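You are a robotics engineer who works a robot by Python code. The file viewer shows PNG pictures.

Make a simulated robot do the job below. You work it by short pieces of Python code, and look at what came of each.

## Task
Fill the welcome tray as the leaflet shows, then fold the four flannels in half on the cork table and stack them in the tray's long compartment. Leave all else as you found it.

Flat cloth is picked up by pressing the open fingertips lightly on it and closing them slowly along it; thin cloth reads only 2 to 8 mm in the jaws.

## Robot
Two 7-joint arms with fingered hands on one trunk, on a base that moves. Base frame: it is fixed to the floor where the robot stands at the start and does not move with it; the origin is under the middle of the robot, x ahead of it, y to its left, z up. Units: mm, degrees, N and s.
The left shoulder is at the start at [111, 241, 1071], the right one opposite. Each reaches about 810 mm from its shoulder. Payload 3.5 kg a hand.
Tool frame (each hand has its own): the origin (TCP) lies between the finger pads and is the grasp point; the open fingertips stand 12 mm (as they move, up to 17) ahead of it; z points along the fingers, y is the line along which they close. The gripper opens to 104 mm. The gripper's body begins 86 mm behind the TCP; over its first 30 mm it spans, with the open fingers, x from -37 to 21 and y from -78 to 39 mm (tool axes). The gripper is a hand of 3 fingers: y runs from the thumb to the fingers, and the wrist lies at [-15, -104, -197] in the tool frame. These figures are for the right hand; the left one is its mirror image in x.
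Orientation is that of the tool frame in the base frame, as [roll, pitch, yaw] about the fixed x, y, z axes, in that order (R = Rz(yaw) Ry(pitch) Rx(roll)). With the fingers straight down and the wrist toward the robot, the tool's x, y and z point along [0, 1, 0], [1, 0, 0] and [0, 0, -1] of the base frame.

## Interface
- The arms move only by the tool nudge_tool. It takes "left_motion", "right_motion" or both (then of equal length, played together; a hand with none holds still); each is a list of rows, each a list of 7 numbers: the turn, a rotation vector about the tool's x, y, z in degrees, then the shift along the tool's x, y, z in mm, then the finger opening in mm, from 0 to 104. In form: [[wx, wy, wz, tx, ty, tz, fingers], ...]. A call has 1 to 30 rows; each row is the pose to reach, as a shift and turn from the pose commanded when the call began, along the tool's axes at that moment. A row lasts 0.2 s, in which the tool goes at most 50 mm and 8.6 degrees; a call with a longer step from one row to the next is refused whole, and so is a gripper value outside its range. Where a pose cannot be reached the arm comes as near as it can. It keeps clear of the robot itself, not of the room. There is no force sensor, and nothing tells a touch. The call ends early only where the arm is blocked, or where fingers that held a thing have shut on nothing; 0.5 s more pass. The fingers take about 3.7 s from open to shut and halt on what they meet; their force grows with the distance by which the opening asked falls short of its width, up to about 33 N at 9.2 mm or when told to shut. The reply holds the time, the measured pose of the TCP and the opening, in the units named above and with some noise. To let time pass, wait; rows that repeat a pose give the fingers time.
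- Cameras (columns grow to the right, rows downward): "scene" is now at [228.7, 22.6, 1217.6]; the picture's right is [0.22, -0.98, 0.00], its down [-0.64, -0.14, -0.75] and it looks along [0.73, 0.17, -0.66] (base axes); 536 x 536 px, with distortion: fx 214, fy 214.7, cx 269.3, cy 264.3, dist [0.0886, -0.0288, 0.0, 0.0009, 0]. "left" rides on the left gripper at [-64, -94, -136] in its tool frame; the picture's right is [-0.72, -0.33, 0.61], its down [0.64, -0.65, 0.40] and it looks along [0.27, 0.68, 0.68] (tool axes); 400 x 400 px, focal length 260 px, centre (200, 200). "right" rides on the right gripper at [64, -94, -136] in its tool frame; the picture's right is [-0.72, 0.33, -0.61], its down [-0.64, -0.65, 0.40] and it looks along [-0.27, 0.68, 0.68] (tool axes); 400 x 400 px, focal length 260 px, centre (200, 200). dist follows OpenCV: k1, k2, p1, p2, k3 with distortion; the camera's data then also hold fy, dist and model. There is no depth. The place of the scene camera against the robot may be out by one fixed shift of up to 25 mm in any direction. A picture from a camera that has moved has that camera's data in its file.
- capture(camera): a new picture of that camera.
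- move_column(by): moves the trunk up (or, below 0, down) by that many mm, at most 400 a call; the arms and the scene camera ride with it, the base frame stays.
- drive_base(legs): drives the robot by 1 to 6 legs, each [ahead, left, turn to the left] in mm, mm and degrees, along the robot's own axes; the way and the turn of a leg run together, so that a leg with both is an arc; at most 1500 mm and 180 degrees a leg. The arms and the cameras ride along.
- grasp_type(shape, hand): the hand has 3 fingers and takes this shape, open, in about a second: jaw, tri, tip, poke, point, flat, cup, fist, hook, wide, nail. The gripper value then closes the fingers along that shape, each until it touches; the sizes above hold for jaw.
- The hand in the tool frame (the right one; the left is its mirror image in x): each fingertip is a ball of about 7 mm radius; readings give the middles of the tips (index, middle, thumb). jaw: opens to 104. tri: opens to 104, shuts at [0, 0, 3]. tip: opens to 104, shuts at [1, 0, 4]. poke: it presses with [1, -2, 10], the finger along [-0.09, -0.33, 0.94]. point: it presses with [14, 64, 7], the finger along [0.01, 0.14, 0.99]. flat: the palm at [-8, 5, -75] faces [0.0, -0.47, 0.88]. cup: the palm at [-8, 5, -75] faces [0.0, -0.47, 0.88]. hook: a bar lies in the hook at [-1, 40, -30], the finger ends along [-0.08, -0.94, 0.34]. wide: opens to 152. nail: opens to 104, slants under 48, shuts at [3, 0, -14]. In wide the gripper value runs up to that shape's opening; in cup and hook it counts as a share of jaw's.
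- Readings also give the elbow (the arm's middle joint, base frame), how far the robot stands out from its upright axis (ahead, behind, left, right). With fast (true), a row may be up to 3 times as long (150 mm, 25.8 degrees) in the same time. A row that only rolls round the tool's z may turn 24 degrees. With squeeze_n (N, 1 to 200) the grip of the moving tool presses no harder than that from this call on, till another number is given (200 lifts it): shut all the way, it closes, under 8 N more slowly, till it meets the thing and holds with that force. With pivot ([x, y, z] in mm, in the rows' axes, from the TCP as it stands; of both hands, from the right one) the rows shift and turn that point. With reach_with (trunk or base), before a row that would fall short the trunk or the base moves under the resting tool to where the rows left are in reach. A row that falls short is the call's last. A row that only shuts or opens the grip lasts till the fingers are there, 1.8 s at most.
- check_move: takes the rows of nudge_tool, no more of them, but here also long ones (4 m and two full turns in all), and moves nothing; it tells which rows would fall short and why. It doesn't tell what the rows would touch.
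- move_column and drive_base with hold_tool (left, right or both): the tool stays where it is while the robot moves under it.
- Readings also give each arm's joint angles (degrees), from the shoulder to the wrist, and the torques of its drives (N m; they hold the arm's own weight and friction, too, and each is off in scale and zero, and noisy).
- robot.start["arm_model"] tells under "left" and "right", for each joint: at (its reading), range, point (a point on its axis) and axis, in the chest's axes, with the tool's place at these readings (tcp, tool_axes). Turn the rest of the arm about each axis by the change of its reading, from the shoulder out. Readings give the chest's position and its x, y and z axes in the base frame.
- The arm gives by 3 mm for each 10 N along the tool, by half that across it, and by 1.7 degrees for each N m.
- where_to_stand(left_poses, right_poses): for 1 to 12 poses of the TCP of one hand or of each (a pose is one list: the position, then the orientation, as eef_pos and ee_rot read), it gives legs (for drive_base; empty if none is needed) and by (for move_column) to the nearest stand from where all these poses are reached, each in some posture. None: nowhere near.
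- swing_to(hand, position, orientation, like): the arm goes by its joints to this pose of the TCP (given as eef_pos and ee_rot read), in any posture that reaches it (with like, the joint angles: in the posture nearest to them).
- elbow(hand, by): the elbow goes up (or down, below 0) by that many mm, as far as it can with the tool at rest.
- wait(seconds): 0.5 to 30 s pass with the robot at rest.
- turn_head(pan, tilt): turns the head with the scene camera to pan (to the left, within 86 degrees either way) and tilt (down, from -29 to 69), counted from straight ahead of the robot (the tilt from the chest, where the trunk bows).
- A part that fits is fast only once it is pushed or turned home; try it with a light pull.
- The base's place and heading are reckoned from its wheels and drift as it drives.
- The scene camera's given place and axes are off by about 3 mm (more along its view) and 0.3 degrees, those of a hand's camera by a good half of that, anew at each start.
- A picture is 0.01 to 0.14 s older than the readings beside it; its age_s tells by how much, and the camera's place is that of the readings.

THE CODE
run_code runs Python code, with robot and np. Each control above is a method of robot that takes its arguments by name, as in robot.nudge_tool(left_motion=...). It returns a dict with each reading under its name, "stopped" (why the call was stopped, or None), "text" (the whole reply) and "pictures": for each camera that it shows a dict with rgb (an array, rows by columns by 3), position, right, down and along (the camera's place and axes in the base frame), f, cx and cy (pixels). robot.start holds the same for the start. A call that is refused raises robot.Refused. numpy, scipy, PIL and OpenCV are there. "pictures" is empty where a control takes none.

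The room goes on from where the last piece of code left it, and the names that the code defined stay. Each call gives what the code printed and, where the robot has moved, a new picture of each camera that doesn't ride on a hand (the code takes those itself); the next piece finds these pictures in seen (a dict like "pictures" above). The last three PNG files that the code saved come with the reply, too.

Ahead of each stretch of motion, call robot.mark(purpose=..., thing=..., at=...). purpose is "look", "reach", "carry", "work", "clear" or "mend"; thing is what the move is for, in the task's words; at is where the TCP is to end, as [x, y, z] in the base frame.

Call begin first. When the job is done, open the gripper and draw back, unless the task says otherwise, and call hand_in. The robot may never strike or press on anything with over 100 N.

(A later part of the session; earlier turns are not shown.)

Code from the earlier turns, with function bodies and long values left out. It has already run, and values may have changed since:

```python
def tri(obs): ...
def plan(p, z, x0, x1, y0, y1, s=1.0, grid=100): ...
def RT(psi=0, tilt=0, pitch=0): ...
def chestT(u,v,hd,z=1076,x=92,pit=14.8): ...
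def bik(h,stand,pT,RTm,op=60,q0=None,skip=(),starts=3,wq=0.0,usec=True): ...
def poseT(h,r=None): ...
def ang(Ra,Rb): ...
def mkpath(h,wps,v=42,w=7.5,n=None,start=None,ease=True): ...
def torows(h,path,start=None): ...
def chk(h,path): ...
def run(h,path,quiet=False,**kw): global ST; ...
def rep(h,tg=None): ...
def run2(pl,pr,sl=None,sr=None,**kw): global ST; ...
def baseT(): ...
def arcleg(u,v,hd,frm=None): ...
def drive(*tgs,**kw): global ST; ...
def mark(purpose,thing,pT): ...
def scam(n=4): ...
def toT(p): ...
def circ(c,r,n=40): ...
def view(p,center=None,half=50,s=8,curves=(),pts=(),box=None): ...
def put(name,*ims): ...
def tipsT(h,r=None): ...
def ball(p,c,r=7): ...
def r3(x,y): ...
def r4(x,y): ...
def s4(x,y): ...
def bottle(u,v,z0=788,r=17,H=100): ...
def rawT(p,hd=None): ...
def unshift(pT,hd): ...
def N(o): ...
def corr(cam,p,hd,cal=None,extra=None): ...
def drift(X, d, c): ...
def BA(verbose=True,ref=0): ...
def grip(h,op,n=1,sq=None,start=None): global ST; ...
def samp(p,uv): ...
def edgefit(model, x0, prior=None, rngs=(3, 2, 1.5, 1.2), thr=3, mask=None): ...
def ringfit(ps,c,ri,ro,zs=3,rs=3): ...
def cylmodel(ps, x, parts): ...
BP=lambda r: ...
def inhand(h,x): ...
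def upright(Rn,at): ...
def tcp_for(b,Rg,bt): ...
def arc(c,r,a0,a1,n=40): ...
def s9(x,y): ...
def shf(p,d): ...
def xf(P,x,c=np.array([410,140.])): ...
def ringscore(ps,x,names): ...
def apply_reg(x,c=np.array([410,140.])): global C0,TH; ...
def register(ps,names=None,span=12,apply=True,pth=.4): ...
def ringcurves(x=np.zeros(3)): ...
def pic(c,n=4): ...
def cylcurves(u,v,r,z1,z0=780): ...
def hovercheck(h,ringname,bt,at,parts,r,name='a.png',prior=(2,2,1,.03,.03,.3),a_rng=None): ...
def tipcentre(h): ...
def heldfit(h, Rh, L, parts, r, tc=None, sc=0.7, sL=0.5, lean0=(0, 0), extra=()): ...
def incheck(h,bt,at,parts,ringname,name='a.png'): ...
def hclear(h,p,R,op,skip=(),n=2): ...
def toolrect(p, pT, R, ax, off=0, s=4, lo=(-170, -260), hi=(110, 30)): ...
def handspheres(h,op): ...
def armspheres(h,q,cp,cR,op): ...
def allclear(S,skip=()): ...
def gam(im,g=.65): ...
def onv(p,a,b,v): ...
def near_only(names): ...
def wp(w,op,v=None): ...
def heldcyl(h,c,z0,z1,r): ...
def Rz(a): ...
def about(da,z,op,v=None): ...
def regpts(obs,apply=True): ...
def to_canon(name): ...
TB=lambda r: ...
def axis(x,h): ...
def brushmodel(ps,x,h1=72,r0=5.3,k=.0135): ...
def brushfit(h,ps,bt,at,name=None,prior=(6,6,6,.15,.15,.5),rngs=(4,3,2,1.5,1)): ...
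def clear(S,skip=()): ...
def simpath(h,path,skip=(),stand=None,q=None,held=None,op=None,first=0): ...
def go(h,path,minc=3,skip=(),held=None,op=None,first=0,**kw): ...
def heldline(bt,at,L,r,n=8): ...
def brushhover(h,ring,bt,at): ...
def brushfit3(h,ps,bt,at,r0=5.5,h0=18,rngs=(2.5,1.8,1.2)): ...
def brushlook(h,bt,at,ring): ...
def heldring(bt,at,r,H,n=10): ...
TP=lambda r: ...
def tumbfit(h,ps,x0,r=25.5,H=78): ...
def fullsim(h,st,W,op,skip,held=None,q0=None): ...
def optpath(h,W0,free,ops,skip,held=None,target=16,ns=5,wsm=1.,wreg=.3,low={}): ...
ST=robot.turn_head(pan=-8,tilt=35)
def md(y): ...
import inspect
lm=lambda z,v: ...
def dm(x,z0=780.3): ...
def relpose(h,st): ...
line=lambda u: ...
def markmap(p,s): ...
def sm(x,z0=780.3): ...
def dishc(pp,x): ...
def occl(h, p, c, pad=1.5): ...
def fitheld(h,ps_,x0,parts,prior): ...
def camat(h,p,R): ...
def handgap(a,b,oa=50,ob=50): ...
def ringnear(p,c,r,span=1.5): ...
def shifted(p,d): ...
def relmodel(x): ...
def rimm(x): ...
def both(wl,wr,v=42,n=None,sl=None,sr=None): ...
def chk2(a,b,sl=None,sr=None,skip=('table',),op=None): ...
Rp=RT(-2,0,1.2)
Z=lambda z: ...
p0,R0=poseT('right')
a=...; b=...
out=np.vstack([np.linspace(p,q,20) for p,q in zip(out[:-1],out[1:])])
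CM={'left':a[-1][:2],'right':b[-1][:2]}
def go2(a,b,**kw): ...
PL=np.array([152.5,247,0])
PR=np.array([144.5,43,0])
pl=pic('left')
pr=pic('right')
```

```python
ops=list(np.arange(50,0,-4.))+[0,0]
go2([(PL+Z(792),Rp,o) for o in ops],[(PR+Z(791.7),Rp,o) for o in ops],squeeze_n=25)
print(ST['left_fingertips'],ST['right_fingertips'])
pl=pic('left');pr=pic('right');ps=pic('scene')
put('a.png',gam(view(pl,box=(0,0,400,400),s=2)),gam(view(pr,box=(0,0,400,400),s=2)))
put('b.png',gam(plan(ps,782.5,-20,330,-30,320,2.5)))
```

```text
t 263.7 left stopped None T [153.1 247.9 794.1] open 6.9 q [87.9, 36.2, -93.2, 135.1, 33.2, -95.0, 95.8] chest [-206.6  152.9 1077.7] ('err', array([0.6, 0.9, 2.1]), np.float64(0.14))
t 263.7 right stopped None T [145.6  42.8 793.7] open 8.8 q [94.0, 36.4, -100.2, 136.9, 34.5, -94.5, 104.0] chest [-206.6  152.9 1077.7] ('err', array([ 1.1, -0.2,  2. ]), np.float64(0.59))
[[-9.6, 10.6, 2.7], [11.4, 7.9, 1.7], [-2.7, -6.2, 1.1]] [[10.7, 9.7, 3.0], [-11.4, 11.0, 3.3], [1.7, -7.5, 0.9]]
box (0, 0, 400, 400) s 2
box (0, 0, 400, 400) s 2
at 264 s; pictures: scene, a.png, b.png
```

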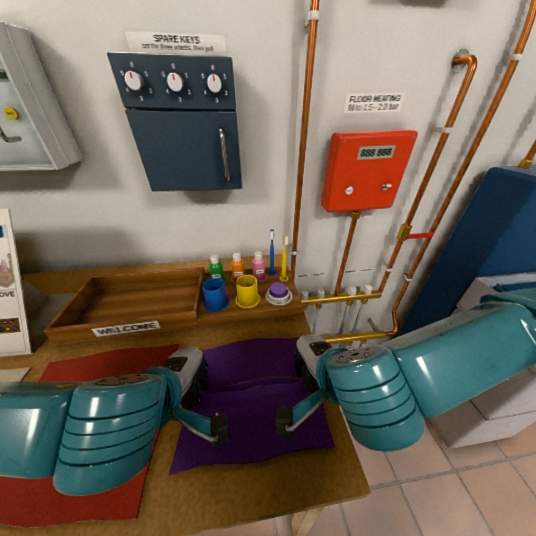

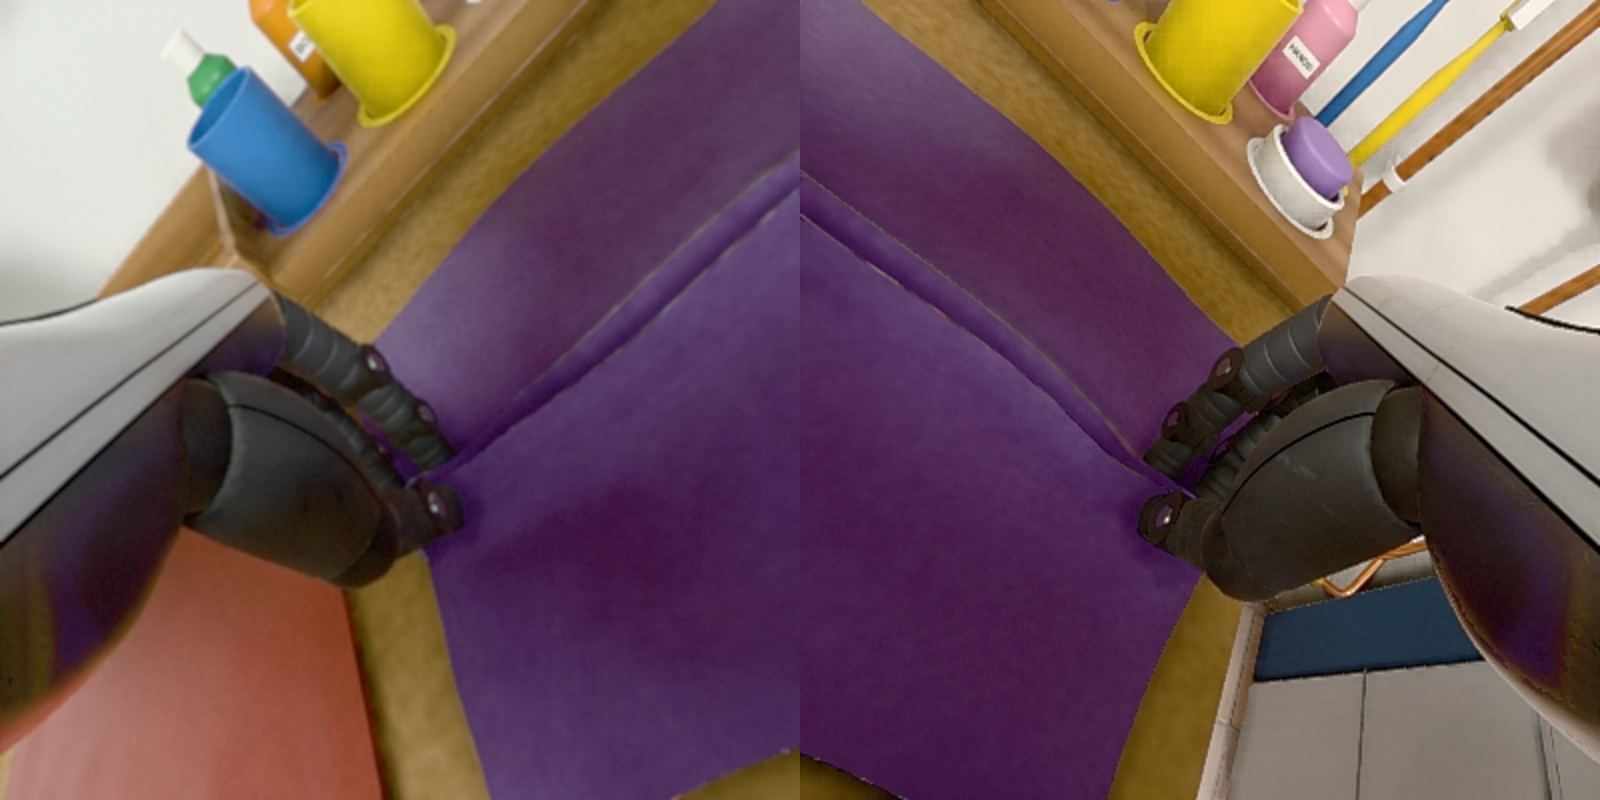

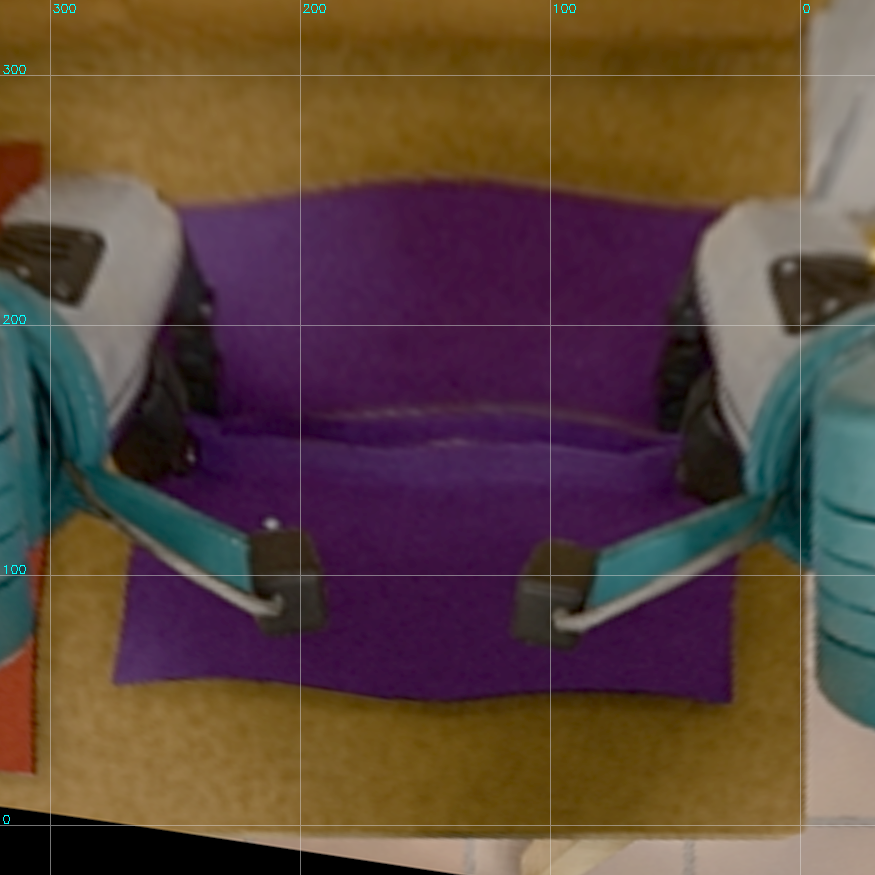

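```python
mark('work','purple flannel',[250,43,800])
zs=[797,806,822,845,870,892,905,910]
a=[(PL+Z(z),Rp,0) for z in zs];b=[(PR+Z(z),Rp,0) for z in zs]
assert chk2(a,b,CM['left'],CM['right'])[2]
go2(a,b)
print(ST['left_fingertips'],ST['right_fingertips'])
pl=pic('left');pr=pic('right');ps=pic('scene')
put('a.png',gam(view(pl,box=(0,0,400,400),s=2)),gam(view(pr,box=(0,0,400,400),s=2)))
put('b.png',gam(view(ps,box=(130,290,390,500),s=4)))
```

```text
sim left rows 8 ikerr 0.2 margin 6 q [121.  35. -98. 137.  62. -88. 102.] [('traylong', 121, (0, 13)), ('trayblock', 123, (0, 13)), ('blue', 142, (0, 4)), ('yellow', 166, (0, 4))]
 sim right rows 8 ikerr 0.3 margin 4 q [ 123.   36. -100.  139.   64.  -89.  106.] [('trayblock', 131, (0, 4)), ('dish', 143, (0, 4)), ('soap', 151, (0, 4)), ('yellow', 170, (0, 4))]
 gap 34 every row is in reach
t 265.8 left stopped None T [151.8 246.4 910.2] open 3.3 q [100.7, 35.0, -78.2, 137.7, 56.3, -103.4, 93.2] chest [-206.2  152.8 1077.7] ('err', array([-0.7, -0.6,  0.2]), np.float64(0.5))
t 265.8 right stopped None T [144.   43.2 909.4] open 2.7 q [107.6, 36.3, -85.1, 139.7, 58.9, -101.3, 100.4] chest [-206.2  152.8 1077.7] ('err', array([-0.5,  0.2, -0.6]), np.float64(0.2))
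[[-2.5, 10.2, 3.8], [10.9, 6.2, 1.6], [-1.6, -6.0, 1.7]] [[10.1, 7.1, 4.1], [-11.8, 9.3, 3.6], [-0.8, -6.9, 1.7]]
box (0, 0, 400, 400) s 2
box (0, 0, 400, 400) s 2
box (130, 290, 390, 500) s 4
at 267 s; pictures: scene, a.png, b.png
```

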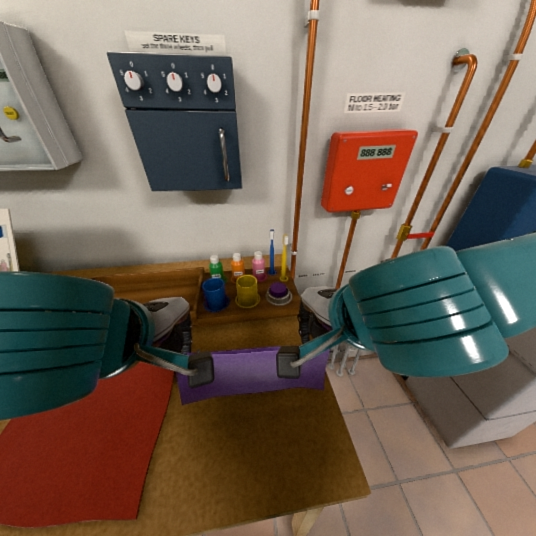

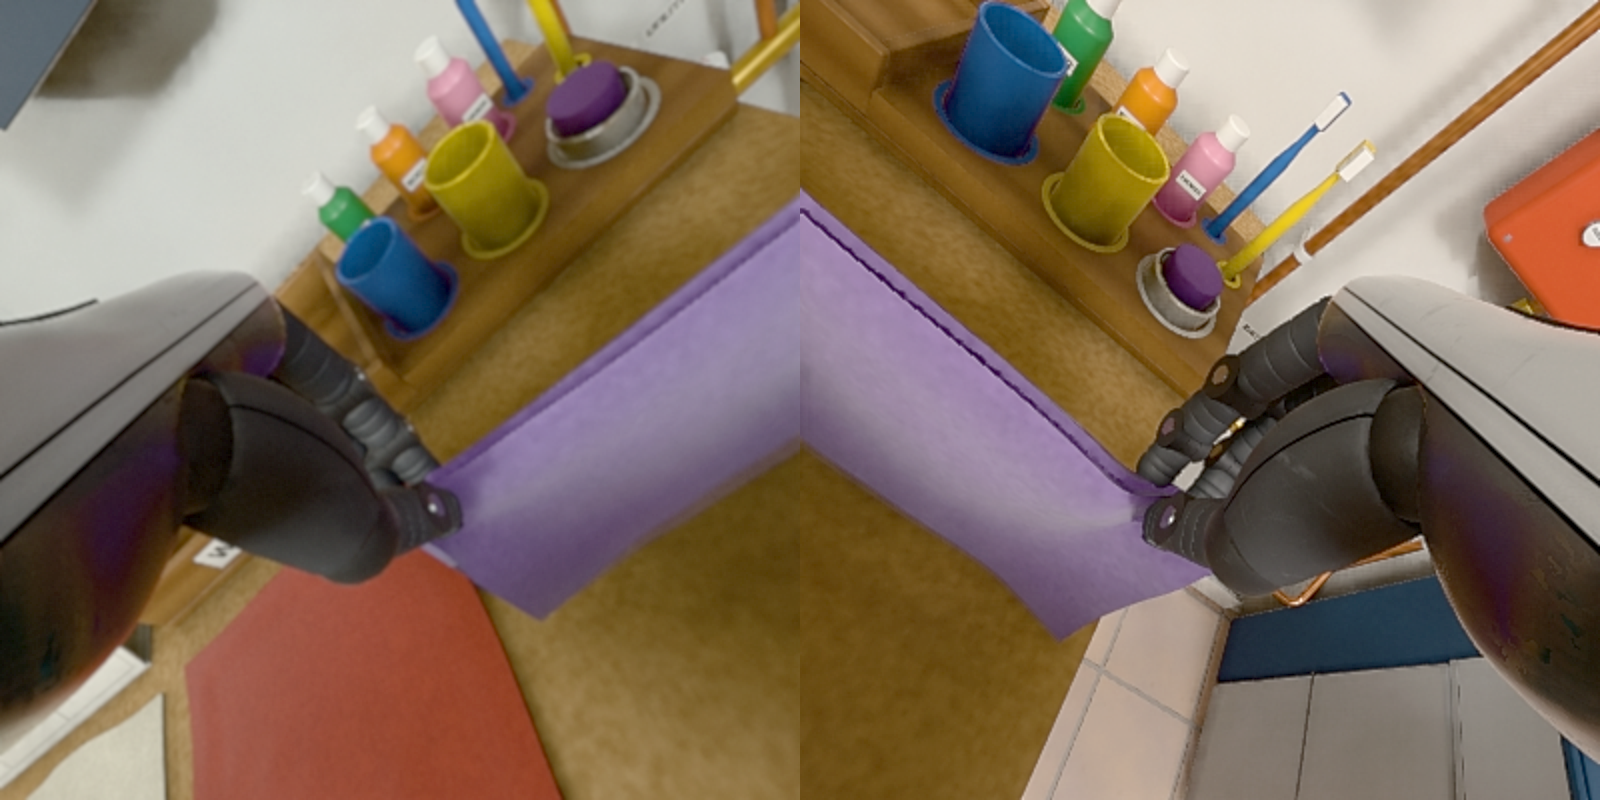

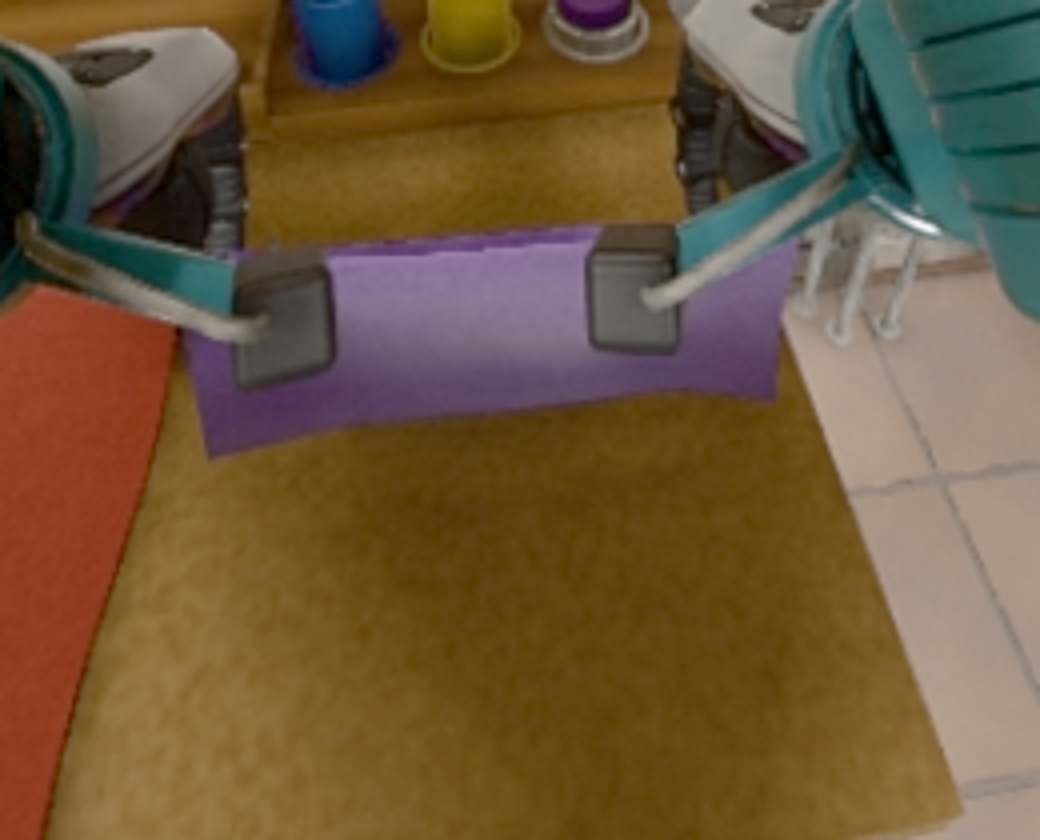

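```python
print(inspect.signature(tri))
print(tri([(ps,210/4+130,460/4+290),(pl,543/2,620/2)]))
print(tri([(ps,776/4+130,400/4+290),(pr,130,320)]))
put('a.png',gam(view(pl,box=(150,220,330,400),s=4)),gam(view(pr,box=(70,220,250,400),s=4)))
```

```text
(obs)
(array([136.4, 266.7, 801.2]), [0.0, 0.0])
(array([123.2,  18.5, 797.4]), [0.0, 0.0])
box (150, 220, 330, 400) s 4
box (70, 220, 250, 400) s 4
at 267 s; pictures: a.png
```

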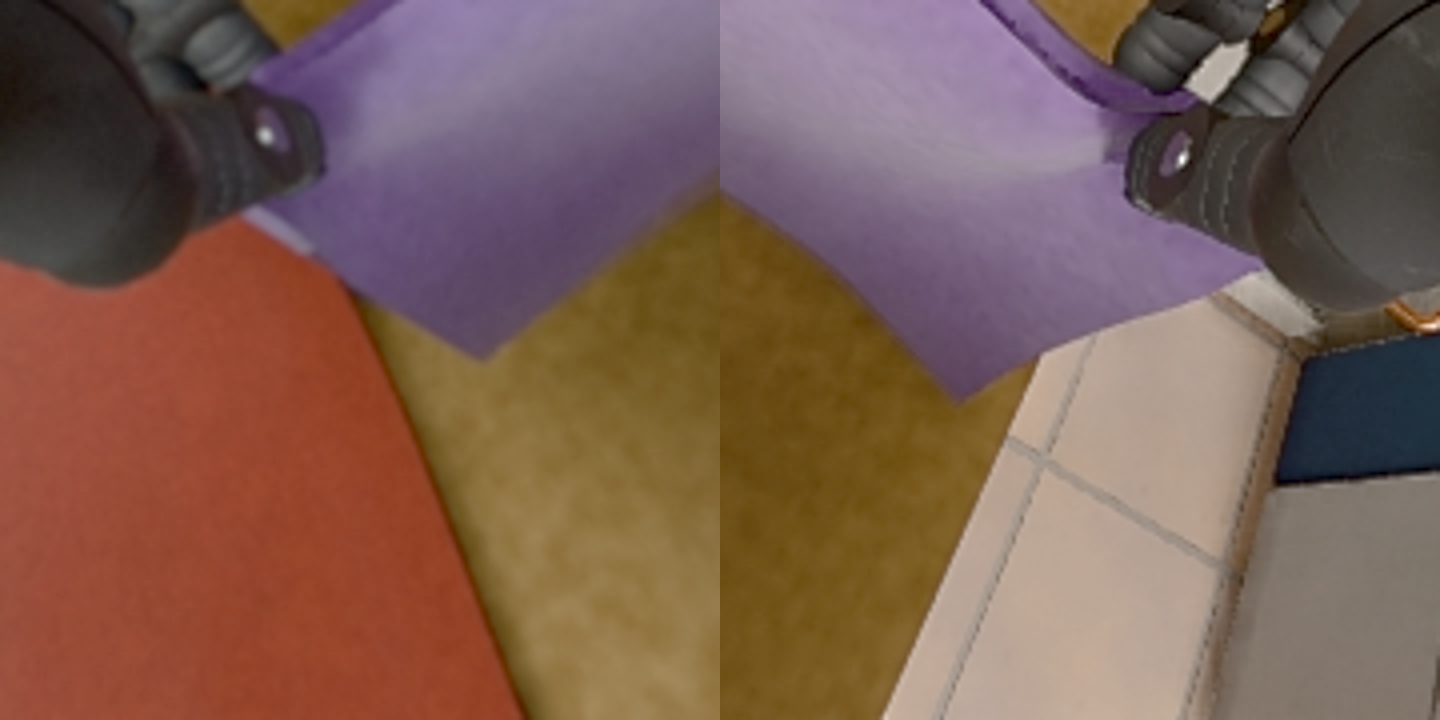

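```python
def laypath(P,uend,prof,h0=-2):
    L=prof[-1][0];o=[]
    for du,z,pt in prof:
        f=du/L;o.append((np.array([P[0]+(uend-P[0])*f,P[1],z]),RT(h0*(1-f),0,pt),0))
    return o
prof=[(0,902,1.2),(5,894,1.2),(24,889,1.2),(50,870,3),(76,846,6),(100,822,10),(117,806,13),(124,800,14)]
a=laypath(PL,273,prof);b=laypath(PR,273,prof)
d,g,ok=chk2(a,b,CM['left'],CM['right'],op=6);assert ok and d>3
go2(a,b)
pl=pic('left');pr=pic('right');ps=pic('scene');Sfold1=ps
put('a.png',gam(view(pl,box=(0,0,400,400),s=2)),gam(view(pr,box=(0,0,400,400),s=2)))
put('b.png',gam(plan(ps,785,80,330,-30,320,2.5)))
```

```text
sim left rows 8 ikerr 0.2 margin 6 q [  95.   33. -100.  117.   23.  -81.   95.] [('traylong', 9, (7, 13)), ('trayblock', 19, (7, 3)), ('blue', 30, (7, 4)), ('yellow', 81, (7, 4))]
 sim right rows 8 ikerr 0.3 margin 4 q [  95.   35. -100.  118.   23.  -79.   94.] [('trayblock', 19, (7, 3)), ('dish', 24, (7, 4)), ('soap', 30, (7, 4)), ('yellow', 74, (7, 4))]
 gap 34 every row is in reach
t 269.7 left stopped None T [272.2 246.3 801.2] open 2.5 q [88.8, 33.9, -93.4, 117.1, 21.7, -82.6, 90.4] chest [-207.1  152.6 1078.2] ('err', array([-0.8, -0.7,  1.2]), np.float64(0.41))
t 269.7 right stopped None T [271.5  44.  800.8] open 1.9 q [94.5, 35.4, -100.1, 117.8, 23.2, -78.7, 94.1] chest [-207.1  152.6 1078.2] ('err', array([-1.5,  1. ,  0.8]), np.float64(0.51))
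box (0, 0, 400, 400) s 2
box (0, 0, 400, 400) s 2
at 270 s; pictures: scene, a.png, b.png
```

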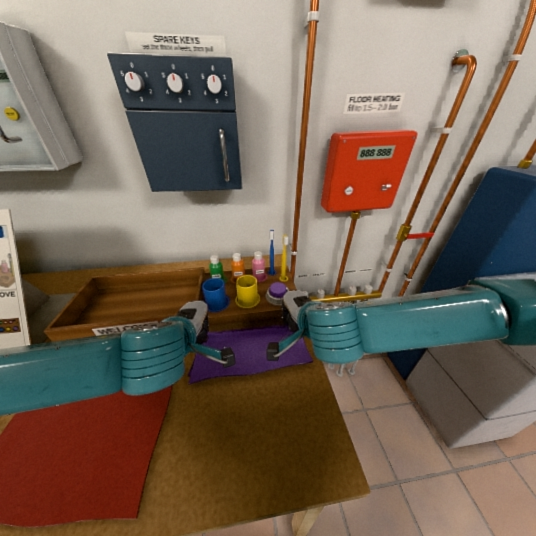

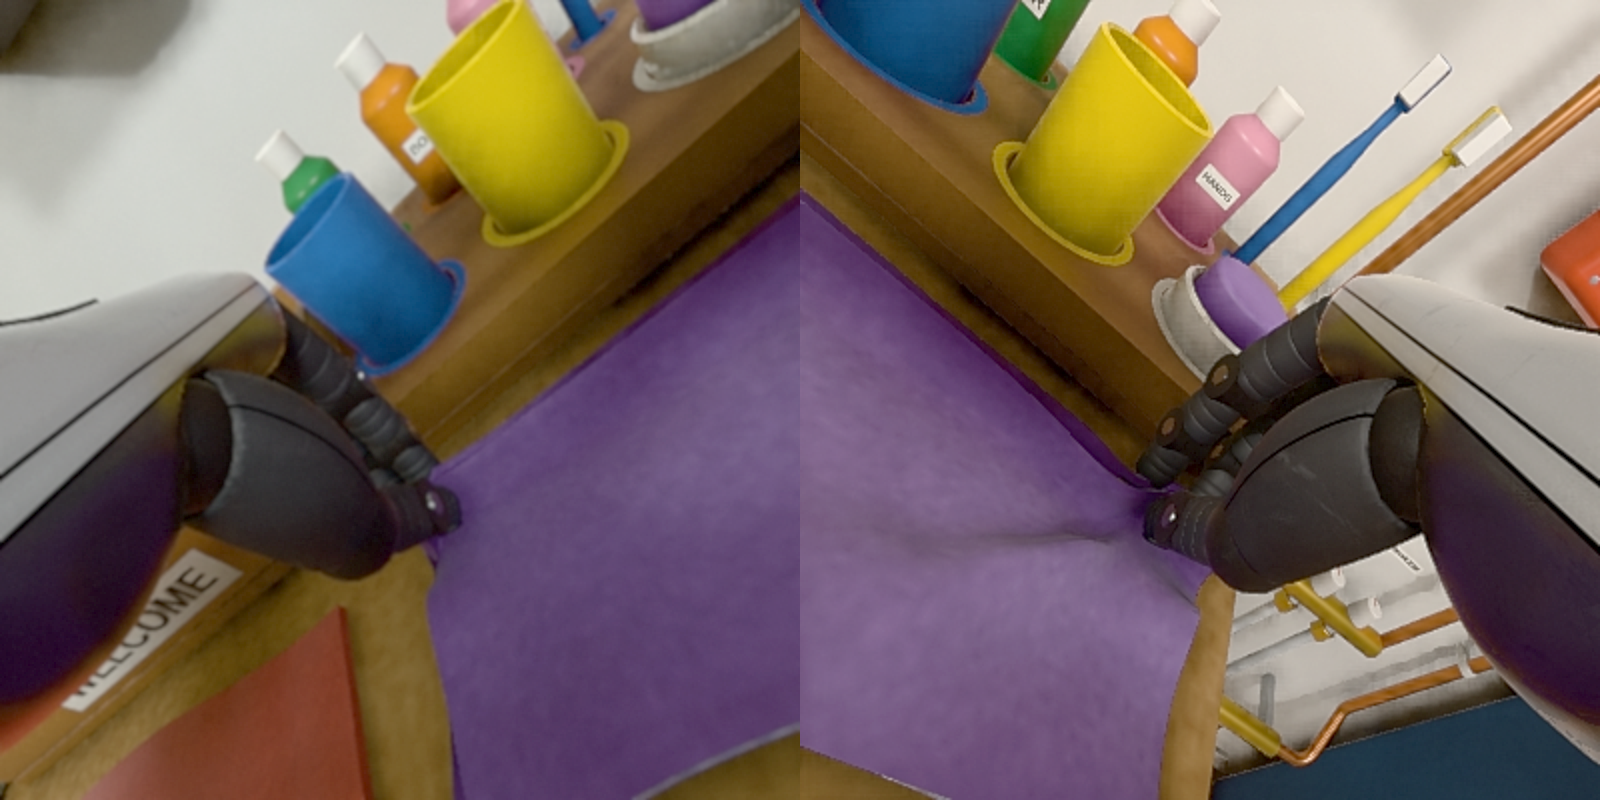

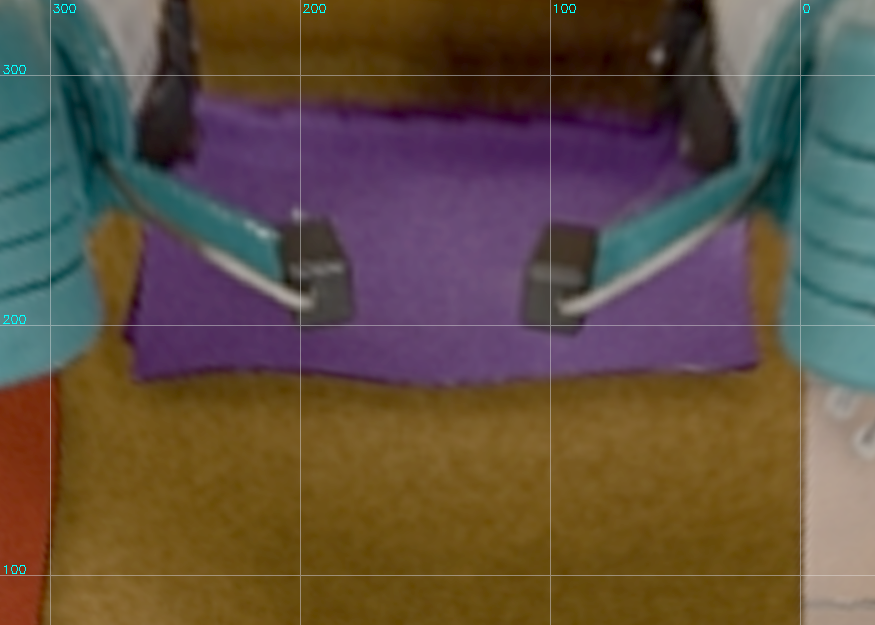

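```python
def rect(u0,u1,v0,v1,z):
    c=np.array([[u0,v0,z],[u1,v0,z],[u1,v1,z],[u0,v1,z],[u0,v0,z]],float);return np.vstack([np.linspace(p,q,15) for p,q in zip(c[:-1],c[1:])])
put('a.png',gam(view(ps,box=(35,250,225,350),s=8)))
put('b.png',gam(view(ps,box=(35,250,225,350),s=8,curves=[rect(318,496,263,562,835),rect(327,487,272,553,835),rect(327,487,272,553,790)])))
```

```text
box (35, 250, 225, 350) s 8
box (35, 250, 225, 350) s 8
at 270 s; pictures: a.png, b.png
```

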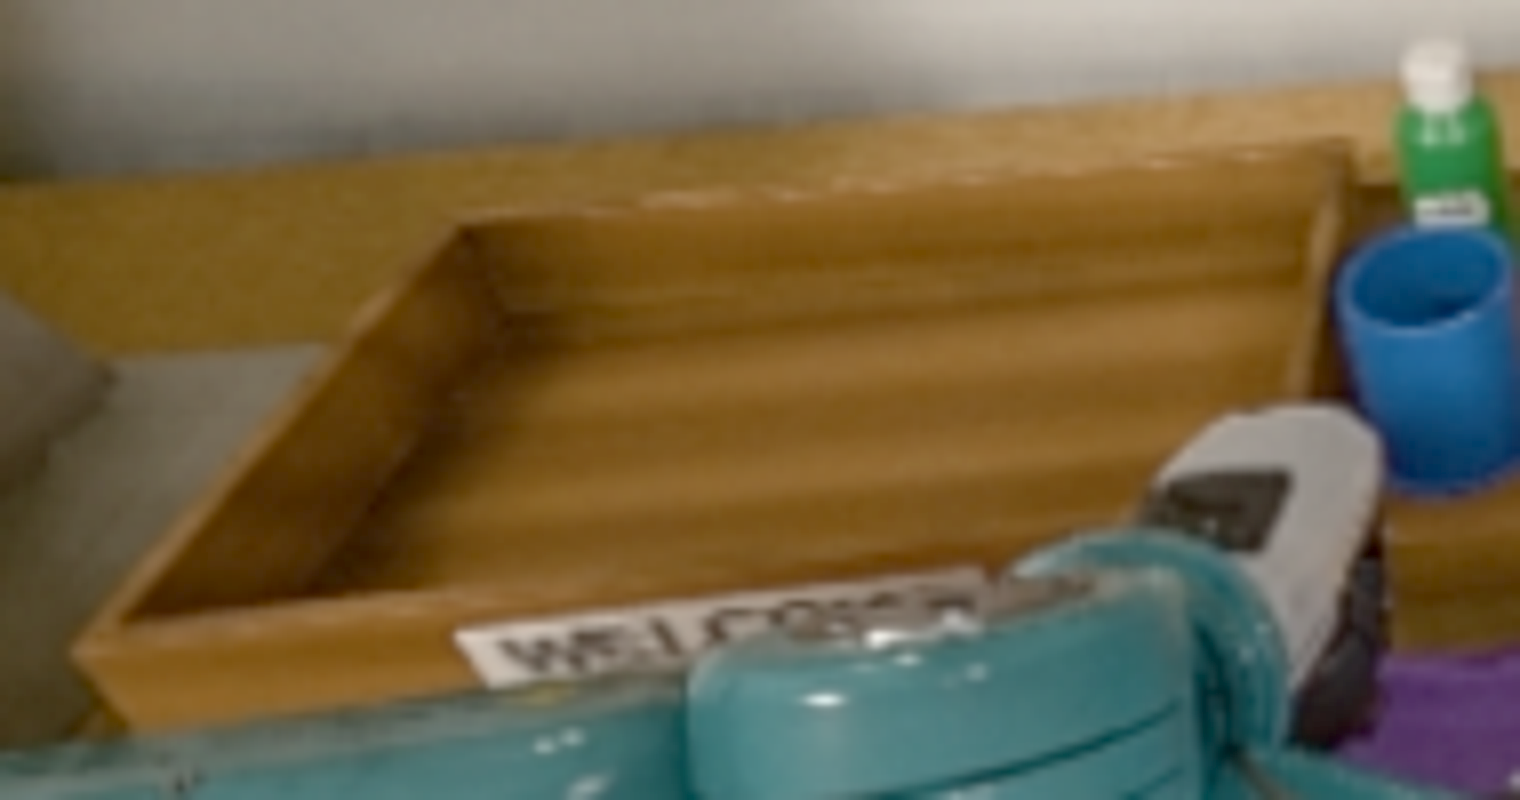

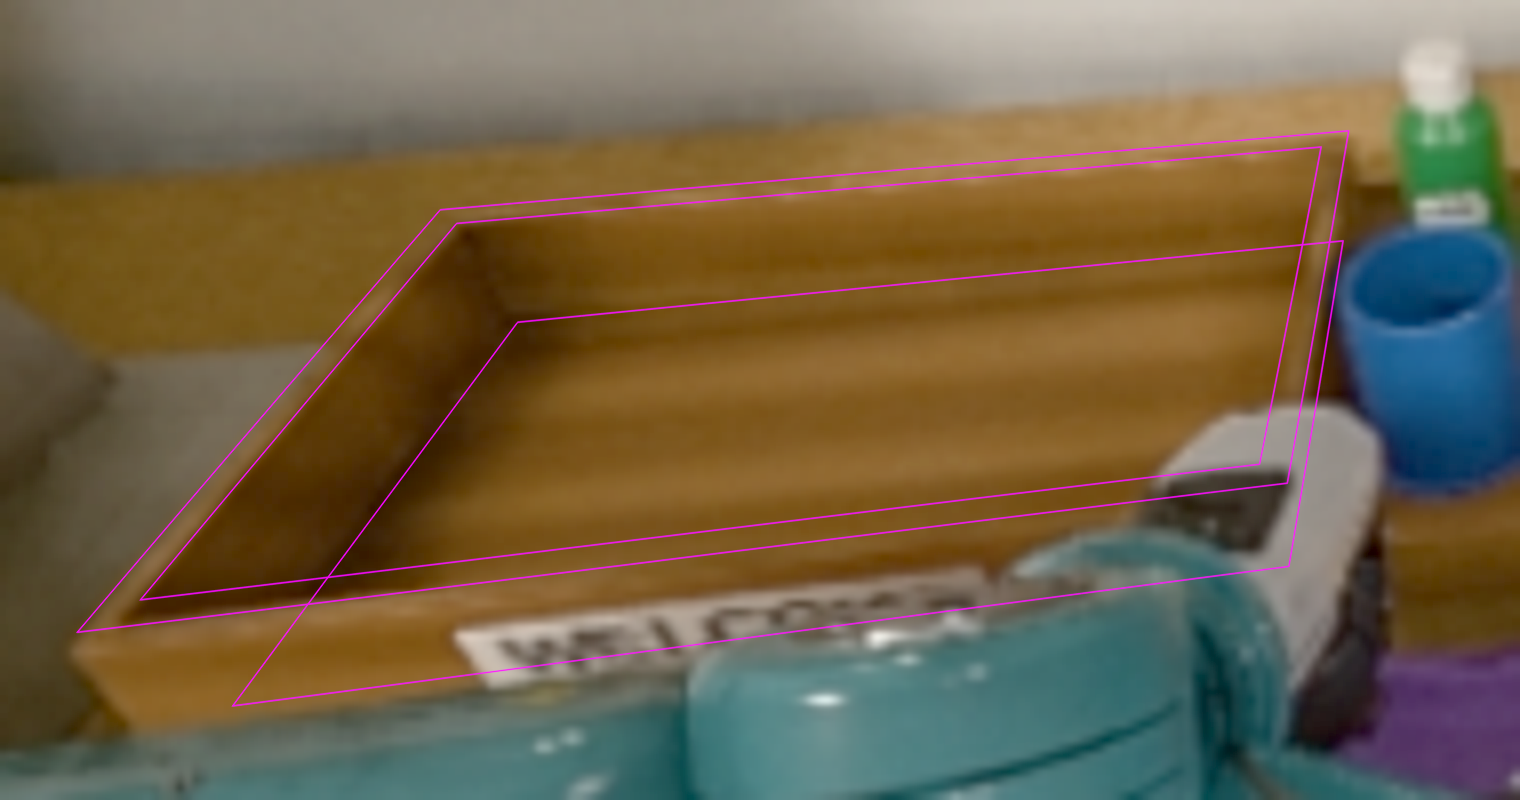

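```python
mark('carry','purple flannel',[450,309,805])
wl=[(np.array([268,247,840.]),RT(0,0,8),0,28),(np.array([280,247,925.]),RT(0,0,2),0,34)]
wr=[(np.array([268,43,840.]),RT(0,0,8),0,28),(np.array([280,43,925.]),RT(0,0,2),0,34)]
a,b=both(wl,wr,sl=CM['left'],sr=CM['right'])
d,g,ok=chk2(a,b,CM['left'],CM['right'],op=6);assert ok and d>3
go2(a,b)
print(baseT())
def drivecm(*t):
    # keep the commanded poses riding with the base
    rel={}
    for h in CM:
        p,R=poseT(h);rel[h]=(R.T@(CM[h][0]-p),R.T@CM[h][1])
    drive(*t);return rel
def recm(rel):
    for h in rel:
        p,R=poseT(h);CM[h]=(p+R@rel[h][0],R@rel[h][1])
rel=drivecm((-325,417,0))
ps=pic('scene');pl=pic('left');pr=pic('right')
put('a.png',markmap(ps,2.5));put('b.png',gam(view(pl,box=(0,0,400,400),s=2)),gam(view(pr,box=(0,0,400,400),s=2)))
```

```text
sim left rows 6 ikerr 0.1 margin 27 q [110.  32. -88. 110.  58. -85.  79.] [('traylong', 15, (0, 13)), ('trayblock', 25, (0, 2)), ('blue', 31, (0, 4)), ('yellow', 81, (1, 4))]
 sim right rows 6 ikerr 0.0 margin 26 q [111.  34. -89. 110.  59. -83.  78.] [('trayblock', 25, (0, 2)), ('dish', 30, (0, 4)), ('soap', 32, (0, 4)), ('yellow', 75, (1, 4))]
 gap 34 every row is in reach
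t 271.4 left stopped None T [279.6 246.4 925.2] open 2.2 q [103.4, 31.9, -80.0, 109.9, 54.7, -89.6, 75.1] chest [-206.6  152.7 1079. ] ('err', array([-0.4, -0.6,  0.2]), np.float64(0.61))
t 271.4 right stopped None T [279.6  43.6 925.5] open 0.8 q [109.9, 34.2, -87.9, 110.7, 57.8, -83.7, 77.3] chest [-206.6  152.7 1079. ] ('err', array([-0.4,  0.6,  0.5]), np.float64(0.42))
[-299.2  150.5   -0.3]
t 273.6 stopped None baseT [-323.1  421.2   -0.2] L [255.2 519.  925.1] R [256.6 315.8 924.7]
purTR [270.5  15.  783.1] [1004.  774.]
redBL [ 23.5 552.6 783.3] [ 406. 1210.]
redBR [ 24.2 304.1 782.3] [ 829. 1123.]
redTL [273.  550.1 782.5] [481. 833.]
redTR [274.6 303.1 784.2] [733. 799.]
purTL [279.1 262.3 782.7] [771. 792.]
purBL [ 27.5 273.5 782.7] [ 874. 1108.]
crTR [270.  583.3 782.5] [444. 841.]
crBR [ 17.3 594.5 782.2] [ 322. 1244.]
rwhite [359.9  56.5 813.5] [927. 701.]
ryellow [360.3 140.2 813.3] [856. 708.]
rpink [454.7 100.8 810.9] [854. 660.]
rty [436.9  28.2 808.9] [915. 664.]
rtb [466.7  58.7 812.4] [881. 651.]
leafTR [ 453.4  601.1 1044.3] [392. 500.]
pinktop [556.4 501.2 884.2] [537. 595.]
tealTR [274.9 871.3 782.5] [ 85. 885.]
crTL [280.4 829.9 782.5] [145. 872.]
tabBL [ 614.7 1146.9  780. ] [ 30. 678.]
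box (0, 0, 400, 400) s 2
box (0, 0, 400, 400) s 2
at 274 s; pictures: scene, a.png, b.png
```

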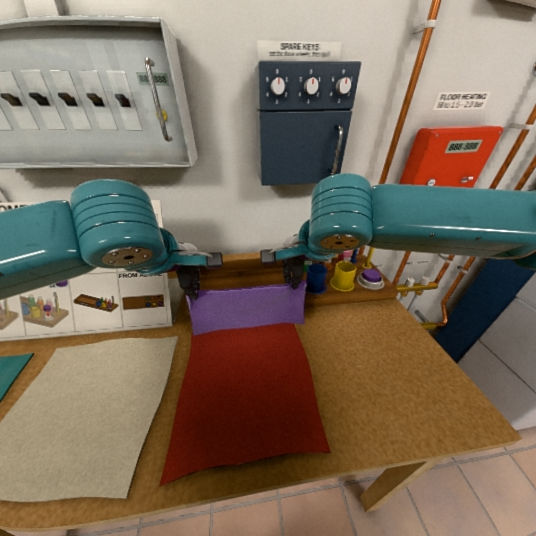

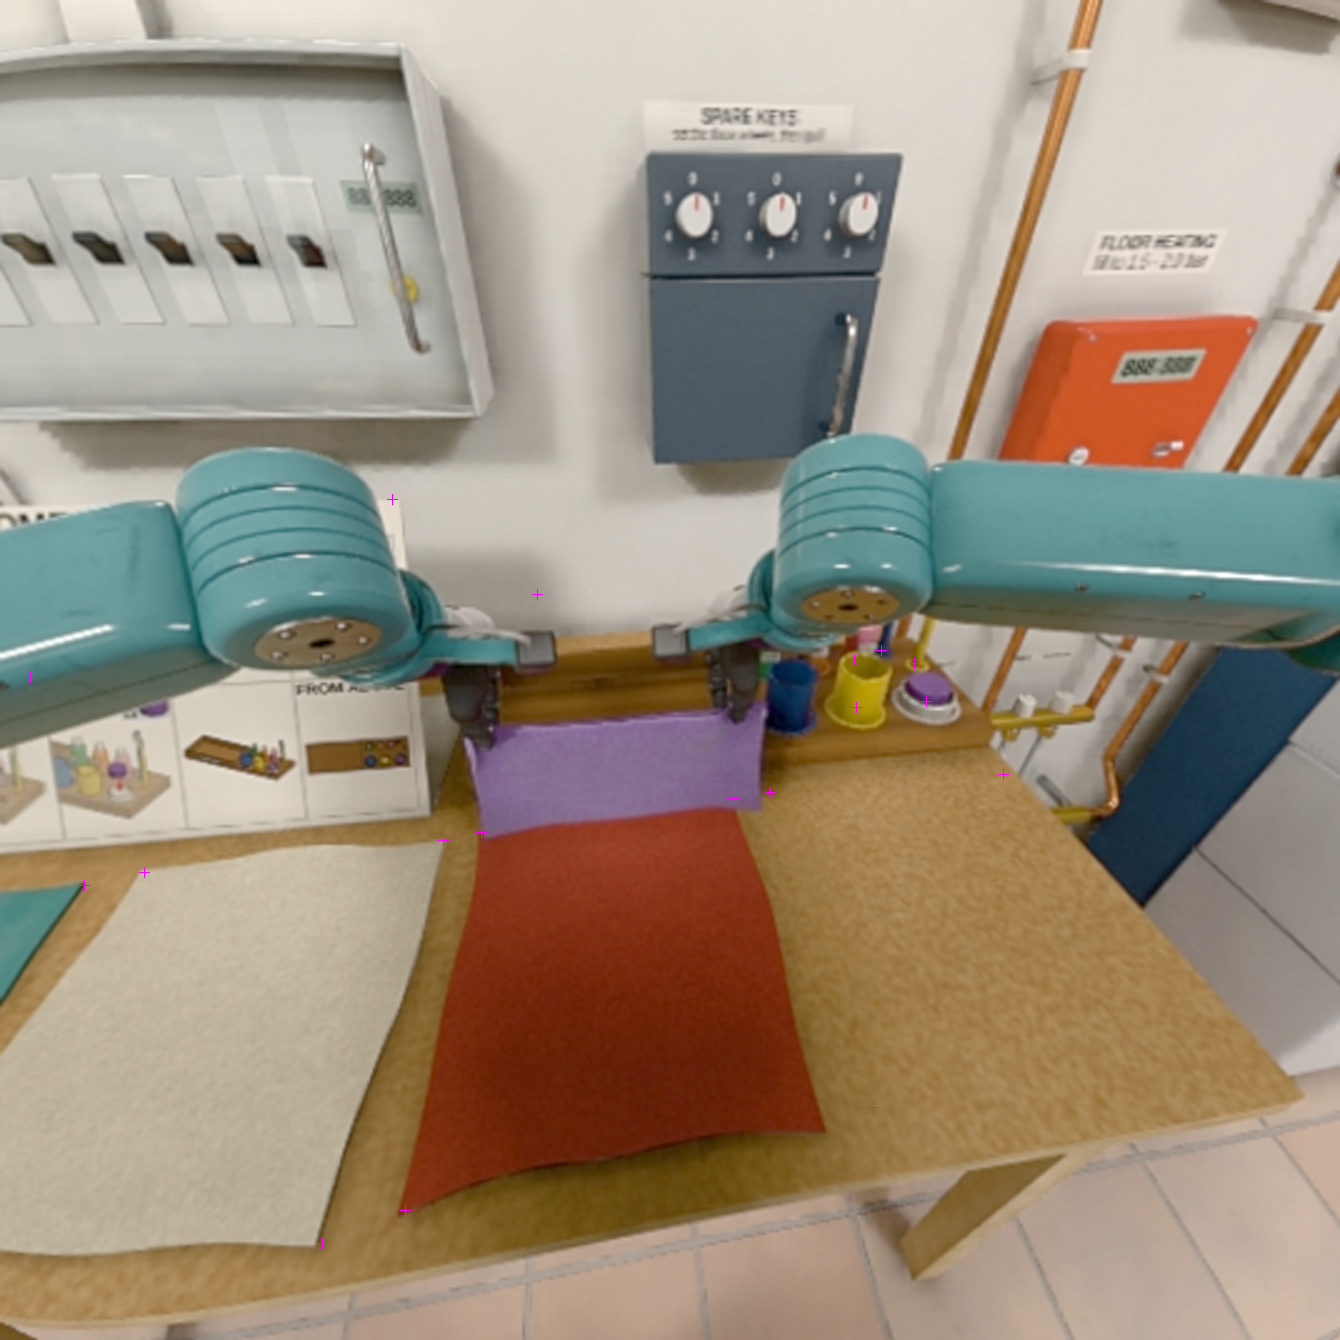

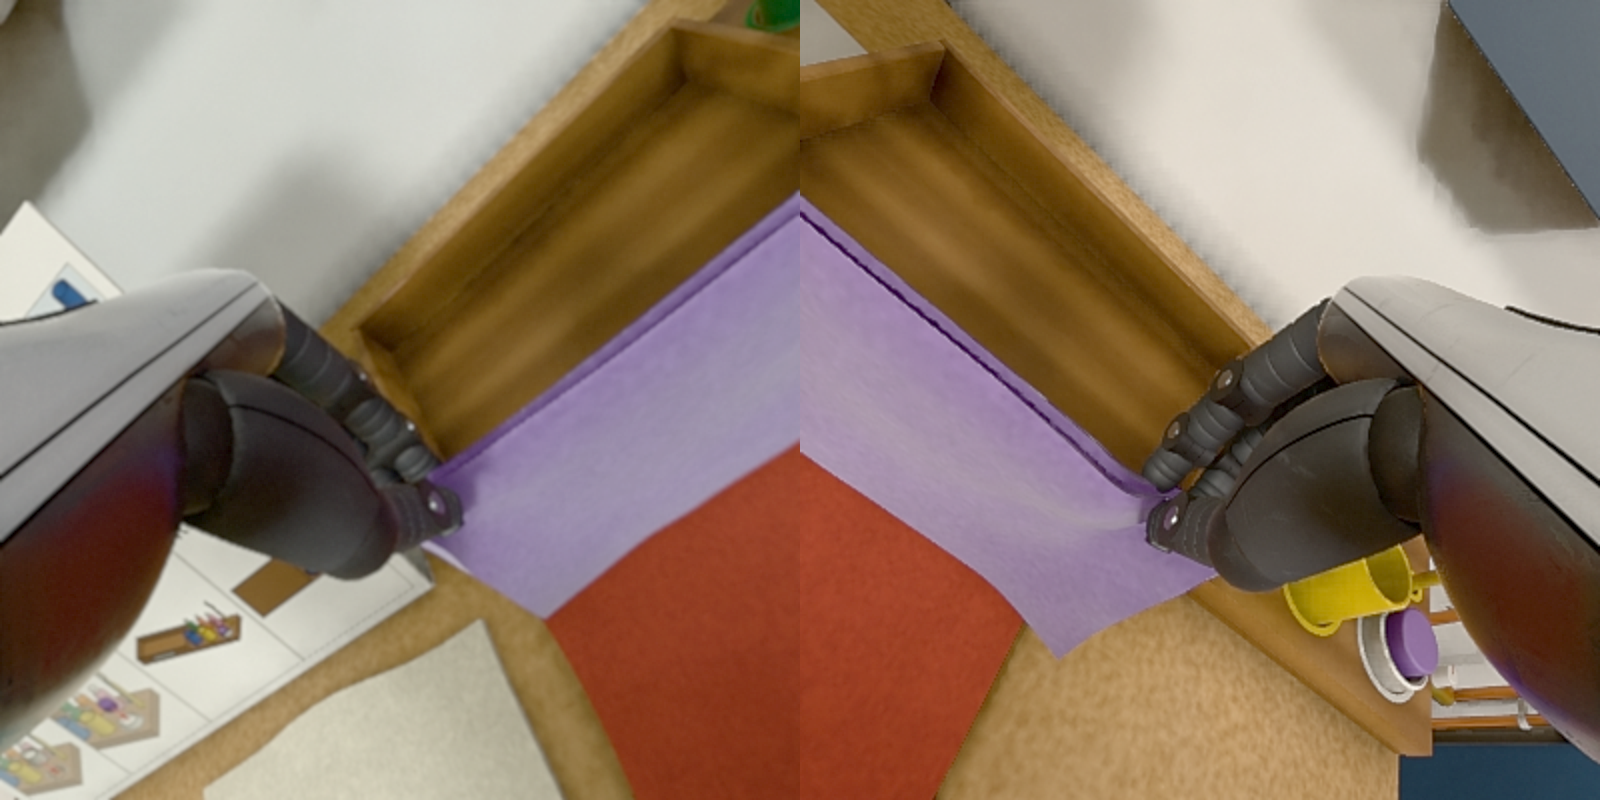

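```python
register([pr,ps],['white','yellow'],span=8,apply=False,pth=.1)
print('FL top',tri([(pl,360/2,331/2),(pr,143/2,46/2)]))
cv=[rect(327,487,272,553,832),rect(327,487,272,553,790)]
put('a.png',gam(view(pl,box=(160,0,400,240),s=3.3)),gam(view(pr,box=(0,0,240,240),s=3.3)))
put('b.png',gam(view(pl,box=(160,0,400,240),s=3.3,curves=cv)),gam(view(pr,box=(0,0,240,240),s=3.3,curves=cv)))
```

```text
edgefit n [29, 29, 16, 20, 21, 36, 8, 35] med px 0.19
reg (np.float32(28.23495), np.int64(0), np.int64(-2)) [-0.44  0.13  0.44]
FL top (array([478.1, 551.6, 839.2]), [1.1, 1.1])
box (160, 0, 400, 240) s 3.3
box (0, 0, 240, 240) s 3.3
box (160, 0, 400, 240) s 3.3
box (0, 0, 240, 240) s 3.3
at 274 s; pictures: a.png, b.png
```

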